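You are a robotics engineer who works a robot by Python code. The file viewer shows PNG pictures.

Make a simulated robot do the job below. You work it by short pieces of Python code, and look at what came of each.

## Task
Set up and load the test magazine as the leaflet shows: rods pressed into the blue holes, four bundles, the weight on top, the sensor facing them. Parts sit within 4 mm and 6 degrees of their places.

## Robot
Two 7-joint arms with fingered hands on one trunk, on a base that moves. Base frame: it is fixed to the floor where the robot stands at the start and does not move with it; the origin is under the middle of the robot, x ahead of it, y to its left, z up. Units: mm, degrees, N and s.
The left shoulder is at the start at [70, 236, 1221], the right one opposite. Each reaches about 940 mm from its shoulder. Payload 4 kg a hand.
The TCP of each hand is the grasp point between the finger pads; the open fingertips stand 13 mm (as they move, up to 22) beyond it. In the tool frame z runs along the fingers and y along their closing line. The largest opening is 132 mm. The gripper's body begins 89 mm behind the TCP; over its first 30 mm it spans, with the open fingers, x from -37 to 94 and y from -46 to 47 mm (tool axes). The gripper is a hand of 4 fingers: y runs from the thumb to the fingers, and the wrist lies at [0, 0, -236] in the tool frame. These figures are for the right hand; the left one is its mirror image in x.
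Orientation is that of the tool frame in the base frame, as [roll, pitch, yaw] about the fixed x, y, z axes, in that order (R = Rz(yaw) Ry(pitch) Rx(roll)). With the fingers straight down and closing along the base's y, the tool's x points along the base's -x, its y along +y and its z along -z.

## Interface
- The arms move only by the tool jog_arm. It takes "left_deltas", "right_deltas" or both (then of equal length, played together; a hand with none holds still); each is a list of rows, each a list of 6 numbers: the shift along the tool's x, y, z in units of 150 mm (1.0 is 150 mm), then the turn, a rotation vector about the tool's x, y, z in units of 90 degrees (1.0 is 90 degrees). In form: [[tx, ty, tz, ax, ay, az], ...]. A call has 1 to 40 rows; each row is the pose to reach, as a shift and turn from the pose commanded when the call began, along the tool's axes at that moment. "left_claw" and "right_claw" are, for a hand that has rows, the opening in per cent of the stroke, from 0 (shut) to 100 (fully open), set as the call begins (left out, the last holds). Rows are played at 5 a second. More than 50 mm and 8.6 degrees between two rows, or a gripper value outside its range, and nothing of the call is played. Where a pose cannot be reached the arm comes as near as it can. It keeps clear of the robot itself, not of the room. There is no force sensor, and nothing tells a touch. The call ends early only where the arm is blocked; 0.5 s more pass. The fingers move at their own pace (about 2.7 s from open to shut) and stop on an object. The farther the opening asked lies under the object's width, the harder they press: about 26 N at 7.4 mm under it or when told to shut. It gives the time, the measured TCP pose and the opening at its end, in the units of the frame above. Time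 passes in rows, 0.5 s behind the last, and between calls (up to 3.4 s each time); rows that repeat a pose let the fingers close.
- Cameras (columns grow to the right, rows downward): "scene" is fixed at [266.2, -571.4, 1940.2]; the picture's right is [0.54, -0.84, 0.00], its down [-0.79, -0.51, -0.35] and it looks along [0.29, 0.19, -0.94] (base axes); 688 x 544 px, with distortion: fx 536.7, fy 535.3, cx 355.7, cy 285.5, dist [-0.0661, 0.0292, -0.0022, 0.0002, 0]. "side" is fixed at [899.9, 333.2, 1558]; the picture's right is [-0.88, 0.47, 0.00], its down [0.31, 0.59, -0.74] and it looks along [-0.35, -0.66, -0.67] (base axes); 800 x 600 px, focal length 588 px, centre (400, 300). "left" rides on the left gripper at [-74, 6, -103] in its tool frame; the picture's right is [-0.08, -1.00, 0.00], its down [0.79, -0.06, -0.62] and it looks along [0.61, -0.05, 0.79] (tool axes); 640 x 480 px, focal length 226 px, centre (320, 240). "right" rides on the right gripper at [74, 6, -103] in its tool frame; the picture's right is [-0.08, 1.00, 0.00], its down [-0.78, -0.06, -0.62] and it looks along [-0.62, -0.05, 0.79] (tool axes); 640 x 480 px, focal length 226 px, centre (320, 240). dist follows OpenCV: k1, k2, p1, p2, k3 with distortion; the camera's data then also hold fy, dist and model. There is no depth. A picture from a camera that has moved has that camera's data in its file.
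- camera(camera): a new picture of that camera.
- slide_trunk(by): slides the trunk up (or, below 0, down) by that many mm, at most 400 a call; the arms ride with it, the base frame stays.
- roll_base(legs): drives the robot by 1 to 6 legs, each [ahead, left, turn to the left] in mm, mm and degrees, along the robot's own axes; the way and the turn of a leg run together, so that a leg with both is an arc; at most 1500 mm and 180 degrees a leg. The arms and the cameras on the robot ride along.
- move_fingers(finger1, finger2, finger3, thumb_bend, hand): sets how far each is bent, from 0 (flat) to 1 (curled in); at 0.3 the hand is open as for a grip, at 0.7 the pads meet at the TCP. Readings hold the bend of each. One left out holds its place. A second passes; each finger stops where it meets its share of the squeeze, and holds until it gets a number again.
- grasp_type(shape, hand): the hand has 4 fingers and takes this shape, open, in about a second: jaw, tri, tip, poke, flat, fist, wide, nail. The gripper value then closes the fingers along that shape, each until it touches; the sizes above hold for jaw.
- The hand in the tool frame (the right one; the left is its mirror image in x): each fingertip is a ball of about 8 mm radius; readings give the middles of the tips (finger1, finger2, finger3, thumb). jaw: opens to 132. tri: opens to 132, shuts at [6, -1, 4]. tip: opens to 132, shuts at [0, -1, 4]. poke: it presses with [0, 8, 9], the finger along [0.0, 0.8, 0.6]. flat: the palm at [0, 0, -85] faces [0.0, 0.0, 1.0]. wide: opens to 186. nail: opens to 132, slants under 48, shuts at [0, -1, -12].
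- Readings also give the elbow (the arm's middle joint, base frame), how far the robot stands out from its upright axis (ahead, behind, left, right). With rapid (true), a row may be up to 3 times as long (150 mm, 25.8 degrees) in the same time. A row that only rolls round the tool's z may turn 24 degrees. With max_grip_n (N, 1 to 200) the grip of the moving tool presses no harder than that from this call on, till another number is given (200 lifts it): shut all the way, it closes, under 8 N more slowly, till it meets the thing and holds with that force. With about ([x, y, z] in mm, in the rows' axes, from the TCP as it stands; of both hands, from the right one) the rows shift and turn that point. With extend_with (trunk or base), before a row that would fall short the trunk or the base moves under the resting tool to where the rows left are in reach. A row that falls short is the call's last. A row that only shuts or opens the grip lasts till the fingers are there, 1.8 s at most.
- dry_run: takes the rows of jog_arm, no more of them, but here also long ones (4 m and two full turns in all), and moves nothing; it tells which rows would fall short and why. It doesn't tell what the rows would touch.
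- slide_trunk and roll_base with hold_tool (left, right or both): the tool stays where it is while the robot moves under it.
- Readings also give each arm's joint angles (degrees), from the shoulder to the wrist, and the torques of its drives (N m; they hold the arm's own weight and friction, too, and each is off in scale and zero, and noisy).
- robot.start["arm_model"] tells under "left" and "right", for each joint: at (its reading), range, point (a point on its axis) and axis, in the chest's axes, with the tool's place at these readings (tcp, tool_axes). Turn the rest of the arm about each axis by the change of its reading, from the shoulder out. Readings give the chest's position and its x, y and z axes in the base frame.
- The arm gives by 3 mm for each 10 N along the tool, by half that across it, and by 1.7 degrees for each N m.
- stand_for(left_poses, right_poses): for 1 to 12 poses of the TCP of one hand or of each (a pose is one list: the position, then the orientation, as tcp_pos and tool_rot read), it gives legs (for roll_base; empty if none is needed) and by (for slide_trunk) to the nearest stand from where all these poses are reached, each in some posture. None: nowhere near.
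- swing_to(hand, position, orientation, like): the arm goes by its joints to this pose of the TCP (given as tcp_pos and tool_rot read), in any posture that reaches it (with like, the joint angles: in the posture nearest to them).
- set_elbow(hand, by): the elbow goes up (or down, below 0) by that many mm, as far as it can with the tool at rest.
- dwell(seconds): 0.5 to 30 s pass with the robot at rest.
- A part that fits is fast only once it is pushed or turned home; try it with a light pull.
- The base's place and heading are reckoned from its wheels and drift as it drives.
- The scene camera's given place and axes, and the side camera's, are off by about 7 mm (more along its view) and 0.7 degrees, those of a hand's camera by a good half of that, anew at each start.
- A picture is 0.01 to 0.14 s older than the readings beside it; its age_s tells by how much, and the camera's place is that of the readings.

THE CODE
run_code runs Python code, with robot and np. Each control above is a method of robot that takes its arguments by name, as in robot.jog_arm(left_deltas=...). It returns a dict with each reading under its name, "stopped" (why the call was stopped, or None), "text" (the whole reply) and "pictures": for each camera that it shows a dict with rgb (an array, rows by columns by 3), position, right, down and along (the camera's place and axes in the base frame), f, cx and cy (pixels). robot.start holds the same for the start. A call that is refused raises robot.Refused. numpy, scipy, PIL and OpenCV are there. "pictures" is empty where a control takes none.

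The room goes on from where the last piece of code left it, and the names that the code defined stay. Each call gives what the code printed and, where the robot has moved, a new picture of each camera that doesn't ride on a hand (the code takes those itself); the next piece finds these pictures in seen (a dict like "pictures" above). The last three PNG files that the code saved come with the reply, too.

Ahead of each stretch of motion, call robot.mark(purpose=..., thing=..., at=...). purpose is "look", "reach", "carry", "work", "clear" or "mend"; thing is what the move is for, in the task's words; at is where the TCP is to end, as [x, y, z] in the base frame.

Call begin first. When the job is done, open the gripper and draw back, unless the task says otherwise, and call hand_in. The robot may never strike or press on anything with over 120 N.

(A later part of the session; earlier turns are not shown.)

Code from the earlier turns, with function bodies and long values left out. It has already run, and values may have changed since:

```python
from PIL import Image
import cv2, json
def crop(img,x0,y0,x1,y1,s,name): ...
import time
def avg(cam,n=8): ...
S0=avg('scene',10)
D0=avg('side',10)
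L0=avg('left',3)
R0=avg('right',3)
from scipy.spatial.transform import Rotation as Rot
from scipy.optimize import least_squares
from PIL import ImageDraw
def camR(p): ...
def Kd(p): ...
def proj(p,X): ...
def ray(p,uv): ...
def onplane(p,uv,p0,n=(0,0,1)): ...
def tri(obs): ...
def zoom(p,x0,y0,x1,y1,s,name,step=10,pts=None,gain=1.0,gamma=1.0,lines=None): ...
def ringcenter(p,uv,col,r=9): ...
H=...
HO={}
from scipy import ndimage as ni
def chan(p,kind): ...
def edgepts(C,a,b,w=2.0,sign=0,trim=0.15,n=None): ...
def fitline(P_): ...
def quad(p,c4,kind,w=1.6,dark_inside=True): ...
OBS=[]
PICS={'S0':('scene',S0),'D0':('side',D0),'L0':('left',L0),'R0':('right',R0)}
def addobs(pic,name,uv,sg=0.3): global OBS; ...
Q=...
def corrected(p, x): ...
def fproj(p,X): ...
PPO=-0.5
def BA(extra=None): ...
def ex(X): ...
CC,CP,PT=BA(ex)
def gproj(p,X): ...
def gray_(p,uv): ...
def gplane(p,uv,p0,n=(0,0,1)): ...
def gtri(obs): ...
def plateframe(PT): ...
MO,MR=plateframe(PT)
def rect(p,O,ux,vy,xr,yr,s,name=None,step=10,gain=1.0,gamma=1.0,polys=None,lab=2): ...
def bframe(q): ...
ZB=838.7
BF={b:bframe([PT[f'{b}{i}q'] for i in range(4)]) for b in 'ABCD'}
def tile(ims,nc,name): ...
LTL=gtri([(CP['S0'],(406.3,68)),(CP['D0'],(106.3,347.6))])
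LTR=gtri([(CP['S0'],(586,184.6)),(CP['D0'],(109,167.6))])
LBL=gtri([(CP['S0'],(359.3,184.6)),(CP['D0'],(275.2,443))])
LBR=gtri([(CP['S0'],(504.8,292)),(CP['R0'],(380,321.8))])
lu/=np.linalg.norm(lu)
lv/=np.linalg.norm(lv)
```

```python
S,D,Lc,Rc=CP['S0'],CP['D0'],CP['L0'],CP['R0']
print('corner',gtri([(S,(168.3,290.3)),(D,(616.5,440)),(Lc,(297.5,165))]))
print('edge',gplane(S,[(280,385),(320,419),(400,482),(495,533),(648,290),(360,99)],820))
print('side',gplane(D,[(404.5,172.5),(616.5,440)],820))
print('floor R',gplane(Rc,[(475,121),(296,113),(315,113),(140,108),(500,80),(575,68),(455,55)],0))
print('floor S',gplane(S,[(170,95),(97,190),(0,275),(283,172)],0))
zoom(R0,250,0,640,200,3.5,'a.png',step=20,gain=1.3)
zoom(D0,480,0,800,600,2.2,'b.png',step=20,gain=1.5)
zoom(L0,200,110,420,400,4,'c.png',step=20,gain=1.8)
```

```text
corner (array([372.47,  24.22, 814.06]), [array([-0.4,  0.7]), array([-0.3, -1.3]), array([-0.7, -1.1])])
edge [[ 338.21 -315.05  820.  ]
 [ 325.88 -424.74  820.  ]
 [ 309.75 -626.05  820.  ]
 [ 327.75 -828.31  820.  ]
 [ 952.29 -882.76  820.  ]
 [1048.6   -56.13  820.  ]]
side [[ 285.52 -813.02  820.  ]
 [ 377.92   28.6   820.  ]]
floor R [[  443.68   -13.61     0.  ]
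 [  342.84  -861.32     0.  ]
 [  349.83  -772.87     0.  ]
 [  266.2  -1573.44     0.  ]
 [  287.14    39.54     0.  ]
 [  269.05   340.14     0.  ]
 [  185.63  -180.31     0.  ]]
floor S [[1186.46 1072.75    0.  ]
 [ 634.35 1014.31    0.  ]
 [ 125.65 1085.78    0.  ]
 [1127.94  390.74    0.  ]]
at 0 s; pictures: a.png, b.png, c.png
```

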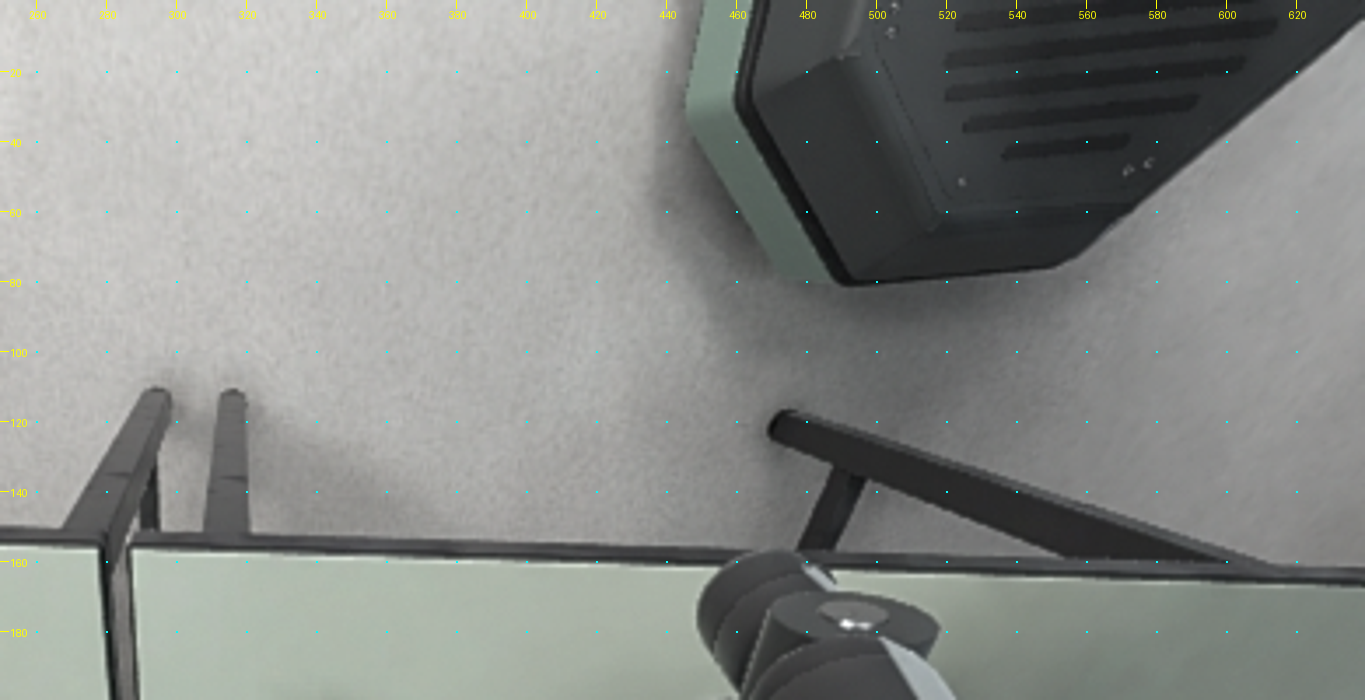

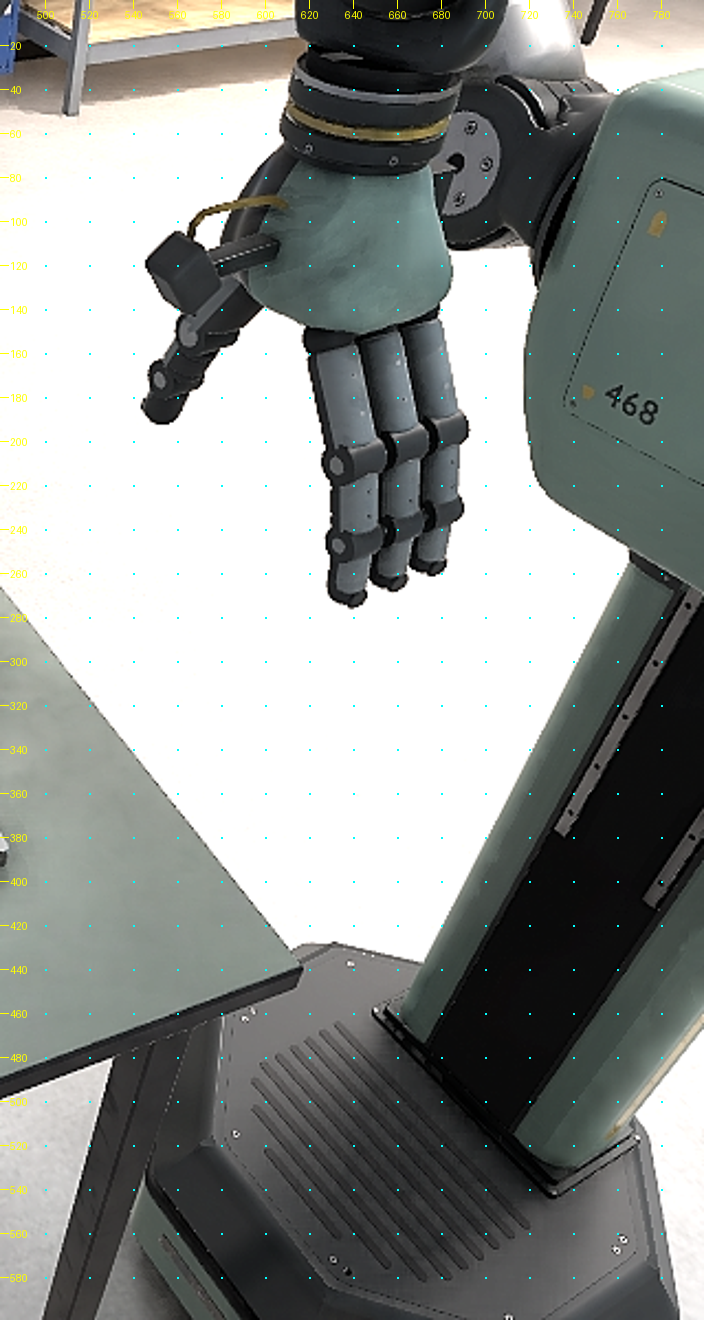

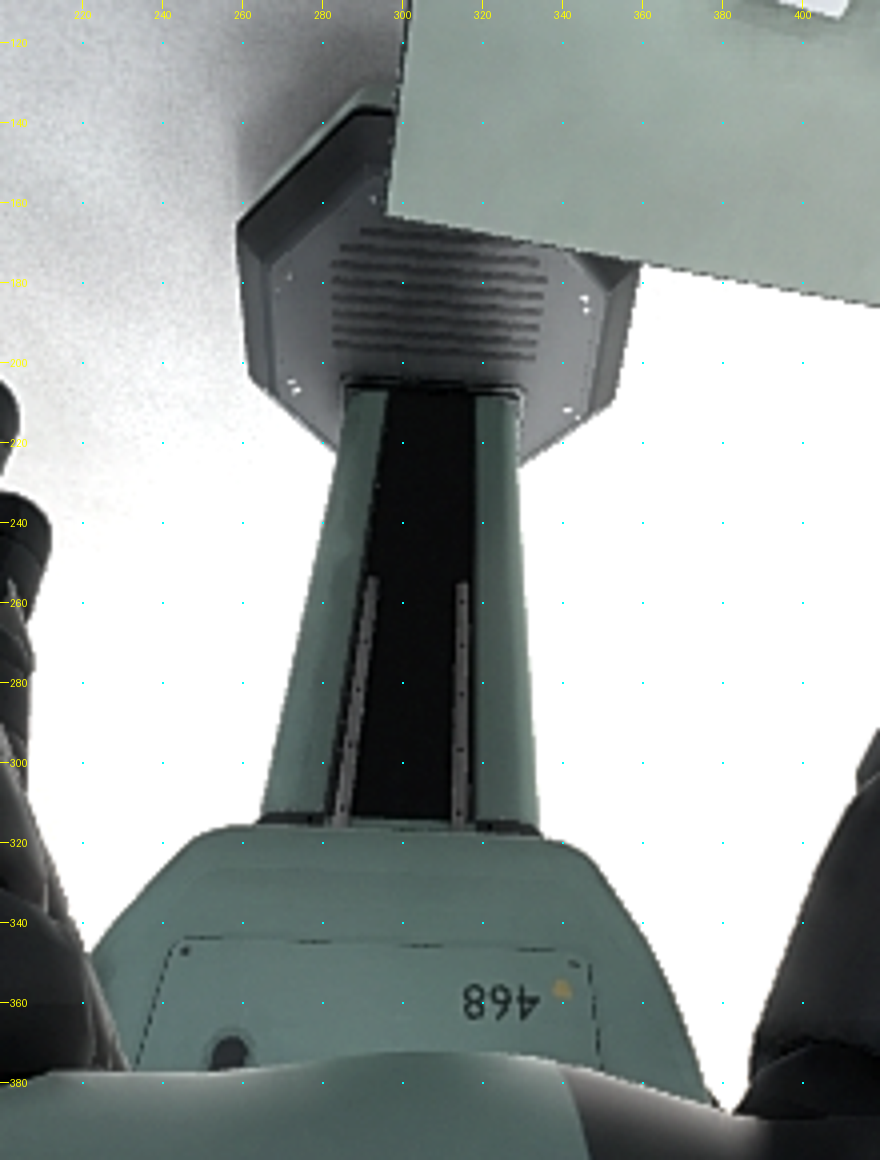

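```python
print('468',gtri([(D,(667,183)),(Lc,(327,362))]))
print('panel corner',gtri([(D,(640,184)),(Lc,(344,351))]))
print('chest low',gtri([(D,(640,232)),(Lc,(343,324))]))
AM=robot.start['arm_model']
def fk(side,q):
    m=AM[side]; R=np.eye(3);t=np.zeros(3); pts=[];axs=[]
    for i in range(7):
        p=R@np.array(m['point'][i])+t; a=R@np.array(m['axis'][i]); a/=np.linalg.norm(a)
        pts.append(p);axs.append(a)
        Ri=cv2.Rodrigues(a*np.radians(q[i]-m['at'][i]))[0]
        R=Ri@R; t=Ri@(t-p)+p
    T=np.array(m['tool_axes']).T
    return R@np.array(m['tcp'])+t,R@T,np.array(pts),np.array(axs)
for s in('left','right'):
    p,R,pts,_=fk(s,robot.start[s+'_joint angles']); print(p,R,pts[3])
def rv(R): return cv2.Rodrigues(R)[0].ravel()
def segd(P_,box):
    c,h=box; d=np.abs(P_-c)-h; return np.linalg.norm(np.maximum(d,0),axis=-1)+np.minimum(d.max(-1),0)
CHEST=(np.array([30,0,-30.]),np.array([130,160,170.]))
def clear(side,q):
    p,R,pts,_=fk(side,q); f=np.linspace(0,1,6)[:,None]
    fore=pts[3]*(1-f)+pts[5]*f; hand=pts[5]*(1-f)+(p-R[:,2]*90)*f
    up=pts[2]*(1-f[2:])+pts[3]*f[2:]
    return min((segd(fore,CHEST)-55).min(),(segd(hand,CHEST)-50).min(),(segd(up,CHEST)-55).min())
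def ik(side,p,R,q0,iters=60):
    rng=np.array(AM[side]['range']);q=np.array(q0,float);mid=rng.mean(1);half=(rng[:,1]-rng[:,0])/2
    for it in range(iters):
        pc,Rc_,pts,axs=fk(side,q)
        e=np.r_[(p-pc)/300,rv(R@Rc_.T)]
        J=np.vstack([np.cross(axs,pc-pts).T/300,axs.T])
        Ji=J.T@np.linalg.inv(J@J.T+1e-3*np.eye(6))
        z=-((q-mid)/half)**5*0.15*(it<iters-8)
        dq=Ji@e+(np.eye(7)-Ji@J)@z
        dq*=min(1,0.35/np.abs(dq).max())
        q=np.clip(q+np.degrees(dq),rng[:,0]+1,rng[:,1]-1)
    pc,Rc_,_,_=fk(side,q)
    return q,np.linalg.norm(p-pc)+300*np.linalg.norm(rv(R@Rc_.T)),np.min(np.minimum(q-rng[:,0],rng[:,1]-q))
def Rz(a): return Rot.from_euler('z',a,degrees=True).as_matrix()
def toolR(y,z):
    z=np.array(z,float);z/=np.linalg.norm(z);y=np.array(y,float);y-=z*(y@z);y/=np.linalg.norm(y);return np.c_[np.cross(y,z),y,z]
def rpy(R): return Rot.from_matrix(R).as_euler('xyz',degrees=True)
def fromrpy(e): return Rot.from_euler('xyz',e,degrees=True).as_matrix()
def M(u,v,n): return MO+MR@np.array([u,v,n],float)
U,V,N=MR.T; DN=np.array([0,0,-1.])
def bgrip(b,x=-11.5): 
    c,ux,vy=BF[b]; return c+ux*x+[0,0,-4],toolR(vy,DN)
def test(side,stand,poses,q0=None,show=True):
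    x,y,h,z=stand; Rb=Rz(h);o=np.array([x,y,z]); q=np.array(q0 if q0 is not None else robot.start[side+'_joint angles']);out=[]
    for nm,p,R in poses:
        q2,e,m=ik(side,Rb.T@(p-o),Rb.T@R,q)
        out.append((nm,e,m,clear(side,q2),q2))
        if e<3:q=q2
        if show: print(f'{nm:8s} err {e:6.1f} margin {m:5.1f} clear {out[-1][3]:5.0f}',q2.round(0),'elbow',(Rb@fk(side,q2)[2][3]+o).round(0))
    return out
def posesR(sg):
    Rk=toolR([sg*1,-sg*.11,0],DN);Rm=toolR(sg*V,-N)
    return [('rod0',PT['rt0']+[0,0,-20],Rk),('rod3',PT['rt3']+[0,0,-20],Rk),('rod0up',PT['rt0']+[0,0,60],Rk),('B4up',M(92,-6,130),Rm),('B3',M(54,-40,80),Rm),('B2up',M(-30,-40,130),Rm),('B1up',M(-92,-6,130),Rm),('B1',M(-92,-6,80),Rm)]
Rm=toolR(V,-N)
pb=[('magup',M(13,-3,135),Rm),('mag',M(13,-6,14),Rm)]
for st in [(60,-350,0,1220),(40,-600,25,1220)]:
    print(st)
    for sg in (1,-1): test('right',st,posesR(sg))
    test('right',st,[('D',*bgrip('D'))]+pb+[('C',*bgrip('C'))])
```

```text
468 (array([ 383.88,  -28.88, 1240.25]), [array([  3.3, -11.8]), array([ -4.7, -17.2])])
panel corner (array([ 415.89,  -36.83, 1245.18]), [array([  3.9, -13.2]), array([ -6.4, -21.6])])
chest low (array([ 377.92,  -43.22, 1184.42]), [array([  9.7, -24.4]), array([ -7.7, -30.1])])
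[479.48 -13.44   3.22] [[-1.  0.  0.]
 [ 0.  1. -0.]
 [-0. -0. -1.]] [255.32 208.65 292.15]
[ 236.97 -743.81 -121.67] [[-1. -0.  0.]
 [-0.  1. -0.]
 [-0. -0. -1.]] [  54.51 -498.71  225.98]
(60, -350, 0, 1220)
rod0     err   30.4 margin   1.0 clear   135 [-65. 146.  43.  74. -63.  29. 137.] elbow [ 409. -759. 1328.]
rod3     err    0.0 margin   3.3 clear   141 [-61. 144.  30.  71. -56.  35. 129.] elbow [ 394. -776. 1337.]
rod0up   err   41.7 margin   1.0 clear   132 [-58. 146.  44.  73. -70.  34. 134.] elbow [ 394. -758. 1361.]
B4up     err  363.8 margin   1.0 clear    83 [-38. 146.  78. 143. -83.  -1. 171.] elbow [ 318. -751. 1459.]
B3       err  340.3 margin   1.0 clear   119 [-60. 146.  66. 143. -83. -25. 171.] elbow [ 396. -753. 1363.]
B2up     err  401.8 margin   1.0 clear    94 [-46. 146.  81. 143. -83.  -6. 171.] elbow [ 348. -751. 1432.]
B1up     err  399.3 margin   1.0 clear    95 [-47. 146.  82. 143. -83.  -7. 171.] elbow [ 355. -751. 1425.]
B1       err  376.8 margin   1.0 clear   115 [-61. 146.  75. 143. -83. -20. 171.] elbow [ 398. -751. 1363.]
rod0     err   39.6 margin   1.0 clear   135 [-64. 146.  40.  75. -60.  30. -41.] elbow [ 407. -760. 1330.]
rod3     err    0.0 margin   1.5 clear   136 [-60. 145.  25.  72. -51.  37. -47.] elbow [ 394. -768. 1346.]
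rod0up   err   49.5 margin   1.0 clear   132 [-57. 146.  41.  74. -68.  36. -45.] elbow [ 391. -759. 1365.]
B4up     err  406.4 margin   1.0 clear    76 [-33. 146.  75. 143. -76.  -2.  60.] elbow [ 300. -751. 1473.]
B3       err  522.7 margin   1.0 clear   118 [-61. 146.  60. 143. -83. -30.  93.] elbow [ 399. -754. 1356.]
B2up     err  527.9 margin   1.0 clear    93 [-47. 146.  83. 143. -83.  -3.  83.] elbow [ 351. -751. 1429.]
B1up     err  519.7 margin   1.0 clear    96 [-48. 146.  83. 143. -83.  -3.  81.] elbow [ 357. -751. 1422.]
B1       err  531.5 margin   1.0 clear   114 [-60. 146.  76. 143. -83. -15.  86.] elbow [ 396. -751. 1367.]
D        err  344.5 margin   1.0 clear   139 [-65. 146.  10.  42. -18.  55. 151.] elbow [ 404. -772. 1317.]
magup    err  611.6 margin   1.0 clear    23 [ -2. 146.  93. 143. -67.  19. 171.] elbow [ 134. -750. 1527.]
mag      err  386.1 margin   1.0 clear    45 [ 116.   -5. -119.  141.  -83.  -28.  171.] elbow [ 443. -526. 1358.]
C        err    0.0 margin  15.9 clear   173 [-50. 129.  17. 115. -45.   6.  59.] elbow [ 318. -848. 1343.]
(40, -600, 25, 1220)
rod0     err    0.0 margin   3.8 clear   152 [-58. 138.  40.  94. -62.  21. 168.] elbow [ 510. -879. 1346.]
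rod3     err    0.0 margin  13.0 clear   176 [-46. 126.  26. 100. -61.  20. 159.] elbow [ 472. -954. 1354.]
rod0up   err    0.0 margin   5.8 clear   146 [-48. 139.  40.  94. -68.  29. 166.] elbow [ 490. -881. 1387.]
B4up     err  443.5 margin   1.0 clear   104 [-47. 146.  76. 143. -83.  -4. 171.] elbow [ 477. -839. 1425.]
B3       err  458.1 margin   1.0 clear   115 [-65. 146.  69. 143. -83. -21. 171.] elbow [ 525. -818. 1341.]
B2up     err  502.8 margin   1.0 clear   129 [-58. 146.  76. 140. -83. -13. 171.] elbow [ 509. -824. 1375.]
B1up     err  475.3 margin   1.0 clear   130 [-61. 146.  77. 126. -83. -14. 171.] elbow [ 515. -821. 1363.]
B1       err  458.6 margin   1.0 clear   132 [-65. 146.  75. 121. -83. -19. 171.] elbow [ 524. -817. 1343.]
rod0     err    0.0 margin   5.3 clear   142 [-53. 142.  31.  96. -54.  25.  -8.] elbow [ 504. -863. 1370.]
rod3     err    0.0 margin  16.0 clear   167 [-42. 131.  18. 101. -53.  23. -18.] elbow [ 470. -938. 1376.]
rod0up   err    0.0 margin   4.5 clear   137 [-44. 142.  32.  95. -61.  32. -11.] elbow [ 481. -869. 1407.]
B4up     err  373.0 margin   1.0 clear   105 [-51. 146.  80. 143. -83.   8.  91.] elbow [ 489. -833. 1409.]
B3       err  467.4 margin   1.0 clear   132 [-64. 146.  73. 135. -83.  -3.  95.] elbow [ 523. -818. 1346.]
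B2up     err  561.8 margin   1.0 clear   129 [-59. 146.  77. 128. -83.   3.  90.] elbow [ 509. -824. 1375.]
B1up     err  605.2 margin   1.0 clear   129 [-59. 146.  76. 118. -83.   2.  80.] elbow [ 510. -824. 1374.]
B1       err  614.4 margin   1.0 clear   132 [-65. 146.  72. 115. -83.  -5.  80.] elbow [ 524. -817. 1342.]
D        err  107.7 margin   1.0 clear   138 [-65. 146.  21.  64. -40.  37. 156.] elbow [ 530. -832. 1320.]
magup    err  467.5 margin   1.0 clear   110 [-52. 146.  77. 143. -83.  -7. 171.] elbow [ 491. -832. 1406.]
mag      err  417.6 margin   1.0 clear   133 [-65. 146.  67. 130. -83. -24. 171.] elbow [ 525. -818. 1339.]
C        err    0.0 margin   5.7 clear   190 [  88.   70. -104.  132.  -78.  -11.   94.] elbow [  465. -1007.  1210.]
at 0 s; pictures: none, as the robot has not moved
```

```python
def rodr(a,th):
    K=np.zeros(a.shape[:-1]+(3,3));K[...,0,1]=-a[...,2];K[...,0,2]=a[...,1];K[...,1,0]=a[...,2];K[...,1,2]=-a[...,0];K[...,2,0]=-a[...,1];K[...,2,1]=a[...,0]
    return np.eye(3)+np.sin(th)[:,None,None]*K+(1-np.cos(th))[:,None,None]*(K@K)
def fkv(side,Q):
    m=AM[side];n=len(Q);R=np.tile(np.eye(3),(n,1,1));t=np.zeros((n,3));pts=[];axs=[]
    for i in range(7):
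        a0=np.array(m['axis'][i]);a0/=np.linalg.norm(a0)
        p=R@np.array(m['point'][i])+t;a=R@a0;pts.append(p);axs.append(a)
        Ri=rodr(a,np.radians(Q[:,i]-m['at'][i]));R=Ri@R;t=np.einsum('nij,nj->ni',Ri,t-p)+p
    u,s,vt=np.linalg.svd(np.array(m['tool_axes']).T)
    return R@np.array(m['tcp'])+t,R@(u@vt),np.stack(pts,1),np.stack(axs,1)
def ikv(side,p,R,Q,iters=30):
    rng=np.array(AM[side]['range']);Q=Q.copy()
    for it in range(iters):
        pc,Rc_,pts,axs=fkv(side,Q)
        e=np.c_[(p-pc)/300,Rot.from_matrix(R@Rc_.transpose(0,2,1)).as_rotvec()]
        J=np.concatenate([np.cross(axs,pc[:,None]-pts)/300,axs],2).transpose(0,2,1)
        for k in range(2):
            dq=np.einsum('nji,nj->ni',J,np.linalg.solve(J@J.transpose(0,2,1)+1e-3*np.eye(6),e[...,None])[...,0])
            blk=((Q<=rng[:,0]+1.01)&(dq<0))|((Q>=rng[:,1]-1.01)&(dq>0))
            J=J*(~blk)[:,None,:]
        dq*=np.minimum(1,0.5/np.maximum(np.abs(dq).max(1),1e-9))[:,None]
        Q=np.clip(Q+np.degrees(dq),rng[:,0]+1,rng[:,1]-1)
    pc,Rc_,pts,_=fkv(side,Q)
    err=np.linalg.norm(p-pc,axis=1)+300*Rot.from_matrix(R@Rc_.transpose(0,2,1)).magnitude()
    mar=np.minimum(Q-rng[:,0],rng[:,1]-Q).min(1)
    f=np.linspace(0,1,6)[None,:,None]
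    fore=pts[:,3:4]*(1-f)+pts[:,5:6]*f;hand=pts[:,5:6]*(1-f)+(pc-Rc_[:,:,2]*90)[:,None]*f;up=pts[:,2:3]*(1-f[:,3:])+pts[:,3:4]*f[:,3:]
    cl=np.minimum.reduce([(segd(fore,CHEST)-55).min(1),(segd(hand,CHEST)-50).min(1),(segd(up,CHEST)-50).min(1)])
    return Q,err,mar,cl,pts[:,3]
rs=np.random.RandomState(0)
def seeds(side,n): 
    rng=np.array(AM[side]['range']);return rs.uniform(rng[:,0]*0.8+rng[:,1]*0.2,rng[:,0]*.2+rng[:,1]*.8,(n,7))
def allik(side,stand,p,R,n=120):
    x,y,h,z=stand;Rb=Rz(h);o=np.array([x,y,z])
    Q,e,m,c,el=ikv(side,Rb.T@(p-o),Rb.T@R,seeds(side,n));k=e<1
    return Q[k],m[k],c[k],el[k]@Rb.T+o
def show(side,stand,poses,n=150):
    for nm,p,R in poses:
        Q,m,c,el=allik(side,stand,p,R,n)
        if len(Q)==0: print(nm,'none');continue
        s=''
        for sg in(1,-1):
            k=(Q[:,5]*sg>0)&(c>0)
            if k.any():
                i=np.argmax(np.where(k,m,-1)); s+=f' | m{m[i]:3.0f} c{c[i]:4.0f} q{Q[i].round(0).astype(int).tolist()} el{el[i].round(0).astype(int).tolist()}'
        print(f'{nm:7s}',s)
t=time.time()
for st in [(60,-350,0,1220),(0,-600,25,1220)]:
    print(st)
    show('right',st,posesR(1)+[('D',*bgrip('D'))]+pb+[('C',*bgrip('C'))])
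print(time.time()-t)
Qa=np.array([[0,0,0,0,0,0,0.]]);print(fkv('right',Qa)[2],fkv('right',Qa)[3],fkv('right',Qa)[:2])
```

```text
(60, -350, 0, 1220)
rod0     | m 14 c 180 q[110, 34, -128, 72, -70, 24, 133] el[417, -755, 1308]
rod3     | m 14 c 196 q[111, 41, -133, 66, -70, 26, 120] el[392, -794, 1303]
rod0up   | m 11 c 167 q[120, 31, -133, 72, -73, 33, 132] el[404, -742, 1360]
B4up none
B3 none
B2up none
B1up    
B1       | m  3 c  19 q[128, -19, -106, 130, -81, -7, -117] el[382, -442, 1413]
D none
magup none
mag      | m  3 c  34 q[134, -18, -130, 141, -60, -24, -115] el[372, -453, 1433]
C        | m 16 c 217 q[-50, 129, 16, 115, -45, 7, 59] el[318, -847, 1344] | m 15 c 246 q[111, 66, -132, 113, -67, 0, 52] el[285, -891, 1261]
(0, -600, 25, 1220)
rod0     | m 12 c 198 q[112, 43, -126, 81, -72, 19, 157] el[485, -870, 1308]
rod3     | m 16 c 210 q[-50, 131, 26, 91, -58, 25, 156] el[448, -926, 1354]
rod0up   | m 10 c 182 q[126, 39, -137, 82, -72, 30, 158] el[465, -860, 1370]
B4up     | m  3 c  41 q[135, -9, -109, 134, -81, 8, -105] el[347, -604, 1454]
B3       | m  4 c  52 q[126, -16, -117, 124, -80, 0, -107] el[353, -556, 1402] | m  2 c  57 q[125, -15, -116, 124, -82, 0, -107] el[360, -557, 1396]
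B2up none
B1up none
B1 none
D        | m 11 c 165 q[87, 24, -136, 19, -68, 43, 122] el[505, -757, 1185] | m 22 c 163 q[60, 25, 17, 29, -62, -93, 61] el[482, -802, 1090]
magup    | m  2 c  37 q[133, -15, -110, 116, -82, 9, -116] el[333, -571, 1437]
mag      | m  5 c  75 q[118, -12, -124, 110, -79, -7, -122] el[393, -566, 1363]
C        | m 13 c 205 q[-49, 134, 16, 127, -41, 0, 95] el[449, -917, 1360] | m 16 c 229 q[108, 65, -128, 125, -68, -6, 89] el[438, -989, 1257]
3.456592559814453
[[[  67.3  -159.3     0.8 ]
  [  67.3  -232.6     1.  ]
  [  67.5  -232.83 -103.15]
  [  99.38 -233.4  -346.22]
  [  68.54 -234.12 -626.43]
  [  68.74 -234.37 -704.93]
  [  68.87 -234.5  -759.93]]] [[[ 0. -1.  0.]
  [-1. -0. -0.]
  [ 0. -0. -1.]
  [-0. -1.  0.]
  [-1.  0. -0.]
  [-0. -1.  0.]
  [ 0. -0. -1.]]] (array([[  69.26, -234.9 , -941.34]]), array([[[ 0.,  1.,  0.],
        [ 1., -0., -0.],
        [-0.,  0., -1.]]]))
at 0 s; pictures: none, as the robot has not moved
```

```python
def sample_table(side,n=1500000):
    pass
def bestm(side,stands,p,R,n=24):
    # vectorised over stands
    st=np.array(stands,float);Rb=Rot.from_euler('z',st[:,2:3],degrees=True).as_matrix();o=st[:,[0,1,3]]
    pp=np.einsum('nji,nj->ni',Rb,p-o);RR=Rb.transpose(0,2,1)@R
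    Q,e,m,c,el=ikv(side,np.repeat(pp,n,0),np.repeat(RR,n,0),seeds(side,n*len(st)),22)
    m=np.where((e<1)&(c>10),m,-1).reshape(-1,n); i=m.argmax(1)
    return m.max(1),Q.reshape(-1,n,7)[np.arange(len(st)),i]
xs=[-150,-100,-50,0,50,100];ys=[100,0,-100,-200,-300,-400,-500,-600]
t=time.time()
PR=posesR(1)
for h in (0,):
  for z in (1220,1340,1440):
    sts=[(x,y,h,z) for x in xs for y in ys]
    res=[bestm('right',sts,p,R)[0].reshape(len(xs),len(ys)) for nm,p,R in [PR[1],PR[3],PR[5],PR[6]]]
    print('h',h,'z',z,'rod3 | B4up | B2up | B1up ; cols y',ys)
    for i,x in enumerate(xs): print(f'{x:5d}',' | '.join(' '.join(f'{v:3.0f}' for v in r[i]) for r in res))
print(time.time()-t)
```

```text
h 0 z 1220 rod3 | B4up | B2up | B1up ; cols y [100, 0, -100, -200, -300, -400, -500, -600]
 -150  -1  -1  -1  -1  -1  -1  -1  -1 |  39  26  16   6   1   4  -1  -1 |  21  12   6   3  18  -1   5   1 |  21  12   3  -1  17  10   5  -1
 -100  -1  -1  -1  -1  -1  -1  -1  -1 |  32  18   7   1   2  -1  -1  -1 |  14   3  -1   1  -1   5   1  -1 |  12   6  -1  11  -1   2  -1  -1
  -50  -1  -1  -1  -1  15  10  10   5 |  26  10  -1  -1  -1  -1  -1  -1 |   6  -1  -1  -1   2   4  -1  -1 |   4  -1  -1  -1  -1  -1  -1  -1
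    0  -1  -1  -1  17   4   3   8  16 |  21   4  -1  -1  -1  -1  -1  -1 |  -1  -1  -1  -1  -1  -1  -1  -1 |  -1  -1  -1  -1   7   3  -1  -1
   50  -1  -1  -1   5   2   9  17  16 |  17  -1  -1  -1  -1  -1  -1  -1 |  -1  -1  -1  -1  -1  -1  -1  -1 |  -1  -1  -1  -1  -1  -1  -1  -1
  100  -1  -1  10   7  10   8  16  14 |   8  -1  -1  -1  -1  -1  -1  -1 |  -1  -1  -1  -1  -1  -1  -1  -1 |  -1  -1  -1  -1  -1  -1  -1  -1
h 0 z 1340 rod3 | B4up | B2up | B1up ; cols y [100, 0, -100, -200, -300, -400, -500, -600]
 -150  -1  -1  -1  -1  -1  -1  -1  -1 |  43  29  21  16  15  16  12  11 |  27  19  15  16  17  13  13   5 |  26  20  20  18  14  13  10  -1
 -100  -1  -1  -1  -1  -1  -1  -1  -1 |  36  22  12   8   8  12   7   6 |  20  10   7   9  13   8   7   6 |  17  11  11  14  11   8  10  -1
  -50  -1  -1  -1  -1  -1  26  23  23 |  30  16   5  -1  -1   6   2  -1 |  14   4  -1  -1   8   3   2   5 |  10   3   1   8   5   3   5  -1
    0  -1  -1  -1  -1  25  16  11  15 |  24  11  -1  -1  -1  -1   1  -1 |   8  -1  -1  -1   3  -1  -1   1 |   3  -1  -1   1  -1  -1  -1  -1
   50  -1  -1  -1  22  12   7   6  18 |  20   6  -1  -1  -1  -1  -1  -1 |   4  -1  -1  -1  -1  -1  -1  -1 |  -1  -1  -1  -1  -1  -1  -1  -1
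  100  -1  -1  23  14  16  21  15  11 |  18   3  -1  -1  -1  -1  -1  -1 |  -1  -1  -1  -1  -1  -1  -1  -1 |  -1  -1  -1  -1  -1  -1  -1  -1
h 0 z 1440 rod3 | B4up | B2up | B1up ; cols y [100, 0, -100, -200, -300, -400, -500, -600]
 -150  -1  -1  -1  -1  -1  -1  -1  -1 |  51  38  30  25  26  30  25  23 |  37  29  25  28  30  25  22   5 |  34  29  29  33  27  25  11  -1
 -100  -1  -1  -1  -1  -1  -1  -1  -1 |  43  32  22  17  19  23  20  18 |  29  22  17  21  26  20  19   6 |  27  21  21  26  22  20  13  -1
  -50  -1  -1  -1  -1  -1  -1  -1  -1 |  37  25  16  10  11  16  15  13 |  25  16  11  15  20  15  14  -1 |  20  13  14  19  18  13  14  -1
    0  -1  -1  -1  -1  -1  32  33  27 |  33  21  11   4   6  11  10   7 |  20  10   6   9  15  10   9  -1 |  15   7   7  12  13  10  11  -1
   50  -1  -1  -1  -1  31  24  23  22 |  29  16   6  -1  -1  -1  -1  -1 |  16   6   2  -1  -1  -1  -1  -1 |   9   2   2   4   6   4   6  -1
  100  -1  -1  -1  28  24  16  17  14 |  28  15   2  -1  -1  -1  -1  -1 |  13   3  -1  -1  -1  -1  -1  -1 |   6  -1  -1  -1  -1  -1  -1  -1
5.005283355712891
at 0 s; pictures: none, as the robot has not moved
```

```python
LEGS=np.array([[440,-14],[350,-773],[343,-861]])
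def legd(x,y): return np.linalg.norm(LEGS-[x,y],axis=1).min()
sts=[(x,y,h) for x in range(-150,151,50) for y in range(-800,201,100) for h in (-45,-30,-15,0,15,30,45) if legd(x,y)>365]
print(len(sts))
Rm=toolR(V,-N)
KP={'rod0':PR[0][1:],'rod3':PR[1][1:],'B4up':PR[3][1:],'B2up':PR[5][1:],'B1up':PR[6][1:],'magup':pb[0][1:],'mag':pb[1][1:],
 'A':bgrip('A'),'B':bgrip('B'),'C':bgrip('C'),'D':bgrip('D'),'W':(np.array([697,-496,850.]),toolR([1,0,0],DN)),'sen':(np.array([710,-253,845.]),toolR([1,0,0],DN)),'post':(M(-62,58,70),Rm)}
t=time.time();MAP={}
for side in('right','left'):
    for z in (1220,1330,1440):
        for k,(p,R) in KP.items():
            MAP[side,z,k]=bestm(side,[s+(z,) for s in sts],p,R,14)[0]
    print(time.time()-t)
```

```text
399
65.97744965553284
136.94808626174927
at 0 s; pictures: none, as the robot has not moved
```

```python
ZS=(1220,1330,1440)
def rank(req,top=6,fixed=False):
    if fixed:
        A=np.array([np.min([MAP[s,z,k] for s,k in req],0) for z in ZS]);sc=A.max(0)
    else: sc=np.min([np.max([MAP[s,z,k] for z in ZS],0) for s,k in req],0)
    for i in np.argsort(-sc)[:top]:
        print(sts[i],round(sc[i]),ZS[A[:,i].argmax()] if fixed else '',{s[0]+k:[int(MAP[s,z,k][i]) for z in ZS] for s,k in req})
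r=lambda *ks:[('right',k) for k in ks]; l=lambda *ks:[('left',k) for k in ks]
print('rods fixed');rank(r('rod0','rod3','B4up','B2up','B1up'),fixed=True)
print('rods+C+D');rank(r('rod0','rod3','B4up','B2up','B1up','magup','C','D'))
print('rods+C+D fixed');rank(r('rod0','rod3','B4up','B2up','B1up','magup','C','D'),fixed=True)
print('left A B sen');rank(l('A','B','sen','magup','post','W'))
print('right A B sen');rank(r('A','B','sen','magup','post','W'))
print('all');rank(r('rod0','rod3','B4up','B2up','B1up','magup','C','D','W')+l('A','B','sen','magup','post'))
print('left rods');rank(l('rod0','rod3','B4up','B2up','B1up'))
```

```text
rods fixed
(-150, -500, 45) 10 1440 {'rrod0': [14, 17, 13], 'rrod3': [17, 17, 26], 'rB4up': [-1, -1, 10], 'rB2up': [-1, -1, 11], 'rB1up': [-1, -1, 9]}
(-150, -600, 45) 9 1440 {'rrod0': [17, 11, 30], 'rrod3': [5, 12, 29], 'rB4up': [-1, 1, 10], 'rB2up': [2, -1, 9], 'rB1up': [-1, 1, 11]}
(0, -400, 0) 9 1440 {'rrod0': [3, 11, 24], 'rrod3': [1, 16, 30], 'rB4up': [-1, -1, 11], 'rB2up': [-1, -1, 9], 'rB1up': [-1, -1, 9]}
(0, -500, 0) 9 1440 {'rrod0': [2, 19, 22], 'rrod3': [12, 9, 28], 'rB4up': [-1, -1, 9], 'rB2up': [-1, -1, 9], 'rB1up': [-1, -1, 11]}
(-50, -400, 15) 9 1440 {'rrod0': [1, 18, 29], 'rrod3': [9, 14, 32], 'rB4up': [-1, -1, 8], 'rB2up': [5, -1, 10], 'rB1up': [-1, 1, 9]}
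(-50, -500, 15) 8 1440 {'rrod0': [12, 9, 28], 'rrod3': [2, 8, 29], 'rB4up': [-1, -1, 10], 'rB2up': [3, 1, 7], 'rB1up': [3, -1, 9]}
rods+C+D
(-100, -600, 45) 5  {'rrod0': [22, 4, 24], 'rrod3': [2, 11, 21], 'rB4up': [1, -1, 5], 'rB2up': [1, 1, 4], 'rB1up': [11, -1, 6], 'rmagup': [7, -1, 4], 'rC': [26, 26, 29], 'rD': [8, -1, -1]}
(-50, -600, 30) 4  {'rrod0': [4, 13, 22], 'rrod3': [14, 14, 18], 'rB4up': [-1, 5, 2], 'rB2up': [5, -1, 3], 'rB1up': [3, -1, 7], 'rmagup': [-1, 4, 1], 'rC': [6, 14, 26], 'rD': [23, -1, -1]}
(-50, -700, 45) 4  {'rrod0': [8, 13, 18], 'rrod3': [16, 2, 14], 'rB4up': [-1, 4, -1], 'rB2up': [-1, -1, 4], 'rB1up': [3, 5, 7], 'rmagup': [3, 2, 4], 'rC': [18, 22, 21], 'rD': [19, 30, -1]}
(-50, -500, 30) 3  {'rrod0': [3, 18, 20], 'rrod3': [22, 3, 21], 'rB4up': [-1, -1, 7], 'rB2up': [9, -1, 3], 'rB1up': [3, 3, 5], 'rmagup': [-1, 1, 2], 'rC': [6, 23, 23], 'rD': [24, -1, -1]}
(0, -500, 15) 2  {'rrod0': [10, 5, 19], 'rrod3': [8, 2, 21], 'rB4up': [-1, -1, 4], 'rB2up': [-1, -1, 3], 'rB1up': [-1, -1, 4], 'rmagup': [-1, 2, 1], 'rC': [13, 5, 31], 'rD': [16, -1, -1]}
(-50, -700, 30) 2  {'rrod0': [14, 7, 24], 'rrod3': [8, 2, 20], 'rB4up': [-1, -1, 2], 'rB2up': [-1, -1, 10], 'rB1up': [-1, 3, 9], 'rmagup': [-1, 1, 5], 'rC': [13, 13, 23], 'rD': [20, -1, -1]}
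rods+C+D fixed
(-50, -600, 45) 1 1330 {'rrod0': [1, 7, 26], 'rrod3': [3, 8, 14], 'rB4up': [-1, 1, 2], 'rB2up': [-1, 1, 1], 'rB1up': [10, 3, 1], 'rmagup': [11, 4, 1], 'rC': [17, 28, 40], 'rD': [16, 30, -1]}
(-100, -600, 45) 1 1220 {'rrod0': [22, 4, 24], 'rrod3': [2, 11, 21], 'rB4up': [1, -1, 5], 'rB2up': [1, 1, 4], 'rB1up': [11, -1, 6], 'rmagup': [7, -1, 4], 'rC': [26, 26, 29], 'rD': [8, -1, -1]}
(100, -200, 30) -1 1220 {'rrod0': [10, 12, 37], 'rrod3': [27, 37, 42], 'rB4up': [-1, -1, -1], 'rB2up': [-1, -1, -1], 'rB1up': [-1, -1, -1], 'rmagup': [-1, -1, -1], 'rC': [22, 35, 54], 'rD': [15, 16, -1]}
(100, -200, 45) -1 1220 {'rrod0': [15, 29, 15], 'rrod3': [23, 35, 23], 'rB4up': [-1, -1, -1], 'rB2up': [-1, -1, -1], 'rB1up': [-1, -1, -1], 'rmagup': [-1, -1, -1], 'rC': [28, 37, 33], 'rD': [36, 8, -1]}
(100, 200, -45) -1 1220 {'rrod0': [-1, -1, -1], 'rrod3': [-1, -1, -1], 'rB4up': [14, 13, 37], 'rB2up': [20, 32, 38], 'rB1up': [13, 20, 36], 'rmagup': [35, 38, 34], 'rC': [-1, -1, -1], 'rD': [-1, -1, -1]}
(100, 200, -30) -1 1220 {'rrod0': [-1, -1, -1], 'rrod3': [-1, -1, -1], 'rB4up': [32, 43, 53], 'rB2up': [18, 22, 33], 'rB1up': [12, 16, 26], 'rmagup': [27, 30, 39], 'rC': [-1, -1, -1], 'rD': [-1, -1, -1]}
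left A B sen
(-50, -300, -30) 10  {'lA': [9, 19, 33], 'lB': [21, -1, -1], 'lsen': [13, 21, 30], 'lmagup': [-1, -1, 10], 'lpost': [-1, 8, 20], 'lW': [22, -1, -1]}
(-50, -300, -45) 8  {'lA': [27, 25, 32], 'lB': [15, 23, -1], 'lsen': [1, 13, 35], 'lmagup': [-1, -1, 7], 'lpost': [-1, -1, 12], 'lW': [5, 25, -1]}
(-50, -400, -30) 7  {'lA': [6, 24, 25], 'lB': [8, -1, -1], 'lsen': [11, 19, 34], 'lmagup': [-1, -1, 6], 'lpost': [-1, -1, 13], 'lW': [9, 26, -1]}
(0, -200, -45) 7  {'lA': [22, 15, 34], 'lB': [3, 23, 16], 'lsen': [2, 12, 29], 'lmagup': [-1, 3, 6], 'lpost': [1, -1, 13], 'lW': [11, 25, -1]}
(-50, -200, -45) 5  {'lA': [10, 11, 30], 'lB': [12, 30, -1], 'lsen': [1, 16, 34], 'lmagup': [-1, -1, 4], 'lpost': [-1, 4, 19], 'lW': [21, -1, -1]}
(0, -300, -30) 5  {'lA': [16, 21, 25], 'lB': [10, 29, -1], 'lsen': [5, 22, 35], 'lmagup': [-1, -1, 4], 'lpost': [-1, 3, 16], 'lW': [14, 24, -1]}
right A B sen
(100, 200, 15) 21  {'rA': [6, 24, 27], 'rB': [4, 23, 25], 'rsen': [14, 22, 34], 'rmagup': [6, 20, 23], 'rpost': [3, 11, 28], 'rW': [21, -1, -1]}
(0, 100, 15) 21  {'rA': [16, 12, 27], 'rB': [22, -1, -1], 'rsen': [3, 25, 24], 'rmagup': [4, 11, 21], 'rpost': [7, 12, 22], 'rW': [20, -1, -1]}
(50, 100, 15) 18  {'rA': [16, 6, 28], 'rB': [13, 30, -1], 'rsen': [4, 19, 36], 'rmagup': [-1, 9, 19], 'rpost': [1, 6, 18], 'rW': [17, 29, -1]}
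(0, 100, 30) 16  {'rA': [11, 19, 38], 'rB': [15, 30, -1], 'rsen': [17, 15, 34], 'rmagup': [7, 16, 15], 'rpost': [-1, 12, 22], 'rW': [23, -1, -1]}
(-50, 0, 30) 14  {'rA': [5, 22, 25], 'rB': [15, -1, -1], 'rsen': [2, 23, 32], 'rmagup': [-1, 2, 13], 'rpost': [-1, 6, 17], 'rW': [15, 20, -1]}
(50, 100, 30) 11  {'rA': [14, 28, 43], 'rB': [9, 21, 30], 'rsen': [21, 19, 33], 'rmagup': [4, 3, 10], 'rpost': [3, 6, 16], 'rW': [25, 22, -1]}
all
(-150, -800, -45) -1  {'rrod0': [-1, -1, -1], 'rrod3': [-1, -1, -1], 'rB4up': [-1, -1, -1], 'rB2up': [-1, -1, -1], 'rB1up': [-1, -1, -1], 'rmagup': [-1, -1, -1], 'rC': [-1, -1, -1], 'rD': [-1, -1, -1], 'rW': [-1, -1, -1], 'lA': [-1, -1, -1], 'lB': [-1, -1, -1], 'lsen': [-1, -1, -1], 'lmagup': [4, 5, 10], 'lpost': [6, 24, 21]}
(-150, -800, -30) -1  {'rrod0': [-1, -1, -1], 'rrod3': [-1, -1, -1], 'rB4up': [-1, -1, -1], 'rB2up': [-1, -1, -1], 'rB1up': [-1, -1, -1], 'rmagup': [-1, -1, -1], 'rC': [-1, -1, -1], 'rD': [-1, -1, -1], 'rW': [-1, -1, -1], 'lA': [-1, -1, -1], 'lB': [-1, -1, -1], 'lsen': [-1, -1, -1], 'lmagup': [7, 10, 23], 'lpost': [21, 22, 37]}
(-150, -800, -15) -1  {'rrod0': [-1, -1, -1], 'rrod3': [-1, -1, -1], 'rB4up': [-1, -1, -1], 'rB2up': [-1, -1, -1], 'rB1up': [-1, -1, -1], 'rmagup': [-1, -1, -1], 'rC': [-1, -1, -1], 'rD': [-1, -1, -1], 'rW': [-1, -1, -1], 'lA': [-1, -1, -1], 'lB': [-1, -1, -1], 'lsen': [-1, -1, -1], 'lmagup': [12, 15, 24], 'lpost': [35, 37, 40]}
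(-150, -800, 0) -1  {'rrod0': [-1, -1, -1], 'rrod3': [-1, -1, -1], 'rB4up': [-1, -1, -1], 'rB2up': [-1, -1, -1], 'rB1up': [-1, -1, -1], 'rmagup': [-1, -1, -1], 'rC': [1, 3, -1], 'rD': [-1, -1, -1], 'rW': [-1, -1, -1], 'lA': [-1, -1, -1], 'lB': [-1, -1, -1], 'lsen': [-1, -1, -1], 'lmagup': [19, 22, 31], 'lpost': [28, 37, 45]}
(-150, -800, 15) -1  {'rrod0': [-1, -1, -1], 'rrod3': [-1, -1, -1], 'rB4up': [2, 7, 7], 'rB2up': [-1, -1, -1], 'rB1up': [-1, -1, -1], 'rmagup': [-1, -1, -1], 'rC': [21, 15, 19], 'rD': [-1, -1, -1], 'rW': [-1, -1, -1], 'lA': [-1, -1, -1], 'lB': [-1, -1, -1], 'lsen': [-1, -1, -1], 'lmagup': [8, 21, 42], 'lpost': [38, 26, 48]}
(-150, -800, 30) -1  {'rrod0': [-1, -1, -1], 'rrod3': [10, 23, -1], 'rB4up': [-1, 3, 16], 'rB2up': [2, 3, -1], 'rB1up': [-1, -1, -1], 'rmagup': [1, 11, 11], 'rC': [5, 18, 26], 'rD': [-1, -1, -1], 'rW': [-1, -1, -1], 'lA': [-1, -1, -1], 'lB': [-1, -1, -1], 'lsen': [-1, -1, -1], 'lmagup': [24, 31, 34], 'lpost': [38, 44, 42]}
left rods
(-150, -800, -45) 16  {'lrod0': [13, 11, 31], 'lrod3': [2, 11, 29], 'lB4up': [-1, 5, 16], 'lB2up': [2, 19, 18], 'lB1up': [10, 20, 16]}
(-150, -800, -30) 15  {'lrod0': [4, 23, -1], 'lrod3': [9, 21, -1], 'lB4up': [-1, 3, 15], 'lB2up': [3, 18, 30], 'lB1up': [16, 17, 34]}
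(-100, -800, -45) 13  {'lrod0': [23, 15, 20], 'lrod3': [14, 3, 24], 'lB4up': [-1, -1, 13], 'lB2up': [8, 8, 16], 'lB1up': [10, 3, 13]}
(-100, -800, -15) 13  {'lrod0': [6, 21, -1], 'lrod3': [16, 22, -1], 'lB4up': [-1, -1, 12], 'lB2up': [8, 13, 24], 'lB1up': [17, 22, 32]}
(-100, -800, -30) 10  {'lrod0': [3, 9, 33], 'lrod3': [8, 10, 27], 'lB4up': [-1, -1, 10], 'lB2up': [2, 15, 25], 'lB1up': [3, 18, 34]}
(-150, -700, -30) 10  {'lrod0': [10, 23, -1], 'lrod3': [15, -1, -1], 'lB4up': [-1, -1, 9], 'lB2up': [-1, 7, 18], 'lB1up': [6, 6, 24]}
at 0 s; pictures: none, as the robot has not moved
```

```python
print('468',gtri([(D,(767,183)),(Lc,(327,362))]))
print('panel corner',gtri([(D,(738,184)),(Lc,(346,350))]))
print('chest low',gtri([(D,(730,228)),(Lc,(343,324))]))
print('rack',gtri([(S,(501.3,338)),(D,(273.3,242.3)),(Rc,(367.5,307))]),gtri([(S,(511.5,324.3)),(D,(258.6,245)),(Rc,(366.8,314.3))]))
print('rack far',gtri([(S,(570.6,367.5)),(D,(244.3,208)),(Rc,(310.8,313.8))]))
# vertical edges seen by the side camera: top point known, find the height of the bottom point
def zbottom(p,top,uvb):
    zs=np.arange(780,860,0.1);X=np.c_[np.full(len(zs),top[0]),np.full(len(zs),top[1]),zs];return zs[np.argmin(np.linalg.norm(fproj(p,X)-uvb,axis=1))]
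tp=gplane(D,(312,515.2),ZB)[0];print('bundle bottom',zbottom(D,tp,(314,521.3)))
tp=gplane(D,(442,410),ZB)[0];print('bundle bottom',zbottom(D,tp,(441.3,416.6)))
for uv,uvb in [((337.3,383.5),(338.3,397.4)),((322.7,376.7),(324.3,391)),((344.8,374.6),(345.6,388.5))]:
    tp=gplane(D,uv,854)[0];print('sensor',tp,zbottom(D,tp,uvb))
print(gplane(D,(331,368),854),gplane(S,[(345.7,224.3),(358.5,224.5)],854))
ps=[('rod0',PT['rt0']+[0,0,-20],PR[0][2]),('rod3',PT['rt3']+[0,0,-20],PR[0][2]),('B4up',M(92,-6,115),Rm),('B2up',M(-30,-40,115),Rm),('B1up',M(-92,-6,115),Rm),('mag',M(13,-6,22),Rm),('magup',M(13,10,100),Rm),('C',*bgrip('C')),('D',*bgrip('D'))]
for st in [(-30,-450,0,1420),(-50,-500,20,1420)]:
    print(st);show('right',st,ps,300)
st=(0,100,15,1400);print(st);show('right',st,ps[5:7]+[(k,*KP[k]) for k in('A','B','W','sen','post')],300)
```

```text
468 (array([ 124.17,  -60.64, 1139.63]), [array([ 0.4, -1. ]), array([-0.2, -0.9])])
panel corner (array([ 122.21,  -99.17, 1116.18]), [array([ 0.1, -0.3]), array([-0. , -0.2])])
chest low (array([  75.66, -107.01, 1025.46]), [array([ 2.2, -3.3]), array([-0.2, -2.6])])
rack (array([ 673.33, -655.72,  840.69]), [array([ 1.4, -1. ]), array([ 0.8, -0.3]), array([ 0.4, -0.8])]) (array([ 706.15, -657.65,  843.19]), [array([-0.6,  0.3]), array([-0.4, -0.1]), array([-0.1,  0.1])])
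rack far (array([ 690.83, -805.78,  842.51]), [array([ 0.3, -0.1]), array([ 0.1, -0. ]), array([ 0.1, -0.1])])
bundle bottom 822.3000000000096
bundle bottom 822.4000000000096
sensor [ 710.91 -236.9   854.  ] 820.3000000000092
sensor [ 725.69 -260.26  854.  ] 819.3000000000089
sensor [ 693.33 -248.12  854.  ] 820.3000000000092
[[ 707.16 -270.97  854.  ]] [[ 712.07 -235.03  854.  ]
 [ 727.14 -259.66  854.  ]]
(-30, -450, 0, 1420)
rod0     | m 24 c  95 q[55, 1, -1, 26, -12, -81, 18] el[340, -689, 1248]
rod3     | m 30 c 105 q[52, 7, 6, 32, 1, -84, -4] el[327, -728, 1233]
B4up     | m 16 c  65 q[37, 30, -85, 126, -1, -99, 91] el[231, -832, 1172]
B2up     | m 12 c  66 q[40, 9, -92, 108, 1, -103, 95] el[262, -708, 1156]
B1up     | m 13 c  37 q[40, -1, -86, 98, 0, -102, 91] el[263, -648, 1158]
mag      | m 28 c  71 q[38, 12, -94, 96, 56, -87, 44] el[248, -724, 1146]
magup    | m 15 c  88 q[38, 17, -82, 113, 0, -100, 88] el[252, -754, 1155]
C        | m 19 c 182 q[79, 34, -128, 77, -45, 0, 55] el[331, -856, 1347] | m 31 c 185 q[72, 37, -113, 75, -53, -6, 47] el[313, -871, 1319]
D none
(-50, -500, 20, 1420)
rod0     | m 25 c 178 q[82, 32, -122, 42, -59, 21, 135] el[433, -742, 1360] | m 25 c  94 q[44, 8, 9, 45, 53, -90, -39] el[356, -659, 1195]
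rod3     | m 24 c 202 q[82, 43, -123, 47, -57, 21, 127] el[418, -810, 1368] | m 25 c 142 q[39, 24, 26, 45, -59, -90, 51] el[349, -766, 1195]
B4up     | m  9 c  68 q[32, 40, -78, 129, 0, -106, 101] el[308, -828, 1181]
B2up     | m  6 c  93 q[37, 18, -82, 111, 1, -109, 102] el[316, -700, 1153]
B1up     | m  8 c  68 q[39, 10, -76, 100, 0, -107, 96] el[313, -646, 1155]
mag      | m 21 c 125 q[34, 28, -77, 105, 0, -94, 98] el[315, -759, 1160]
magup    | m  9 c 100 q[34, 27, -74, 117, 0, -106, 96] el[314, -754, 1158]
C        | m 35 c 232 q[68, 60, -112, 89, -49, -10, 56] el[361, -901, 1335]
D none
(0, 100, 15, 1400)
mag      | m 34 c 266 q[-28, 107, -58, 110, 34, -23, 112] el[263, -422, 1462]
magup    | m 23 c 239 q[136, 56, 116, 121, 57, -25, 115] el[326, -368, 1516]
A        | m 15 c 219 q[83, 51, -132, 83, -43, 1, -122] el[415, -295, 1354] | m 32 c 224 q[73, 55, -113, 81, -52, -4, -130] el[396, -313, 1324]
B none
W none
sen      | m 16 c 165 q[69, 29, -129, 18, -50, 36, 114] el[441, -178, 1272] | m 35 c 137 q[38, 23, 20, 37, -27, -80, 11] el[374, -192, 1172]
post     | m 20 c 163 q[-38, 31, 51, 124, -62, -39, 77] el[22, -341, 1163]
at 0 s; pictures: none, as the robot has not moved
```

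```python
LAST=robot.start
CMD={s:(np.array(LAST[s+'_tcp_pos'],float),fromrpy(LAST[s+'_tool_rot'])) for s in('left','right')}
def meas(side='right',r=None):
    r=r or LAST; return np.array(r[side+'_tcp_pos'],float),fromrpy(r[side+'_tool_rot'])
def rows_from(poses,side='right',ref=None):
    p0,R0_=ref or CMD[side]
    return [list(map(float,np.r_[R0_.T@(p-p0)/150,np.degrees(Rot.from_matrix(R0_.T@R).as_rotvec())/90])) for p,R in poses]
def emu(stand,p,R,cur=(0,0,0,1220)):
    x,y,h,z=stand;Rb=Rz(h);Rc2=Rz(cur[2])
    return Rc2@Rb.T@(p-np.array([x,y,z]))+np.array([cur[0],cur[1],cur[3]]),Rc2@Rb.T@R
st=(-30,-450,0,1420)
r=robot.dry_run(right_deltas=rows_from([emu(st,p,R) for nm,p,R in [ps[0],ps[2],ps[3],ps[4],ps[5]]]))
print(r['text'])
print(r.keys())
for sel in ([0,1,2,3,4,5,6,7],[0,1,2,3,4,5,6,7,8]):
    r=robot.stand_for(right_poses=[list(map(float,np.r_[ps[i][1],rpy(ps[i][2])])) for i in sel]);print(r['text'])
r=robot.stand_for(right_poses=[list(map(float,np.r_[p,rpy(R)])) for p,R in [ps[5][1:],ps[6][1:]]+[KP[k] for k in('A','B','W','sen','post')]]);print(r['text'])
```

```text
right hand would fall short: row 1, 2, 3, 4, 5 (row 1: joint 1, 2 at its end (1 is at the shoulder); short by 216.0 mm and 26.0 degrees; another posture of the arm reaches the last pose; with extend_with the robot looks for a place from which the rows are in reach)
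right fingertips at the last pose, as now bent (base frame): [[562.0, 50.0, 782.0], [560.0, 27.0, 782.0], [557.0, 4.0, 782.0], [446.0, 39.0, 686.0]]
dict_keys(['stopped', 'text', 'right hand would fall short', 'right fingertips at the last pose, as now bent (base frame)', 'pictures'])
legs: [[75.0, -375.0, 0.0]]
by: 200.0
legs: None
by: None
legs: [[150.0, 150.0, 0.0], [0.0, 0.0, 15.0]]
by: 0.0
at 0 s; pictures: scene, side
```

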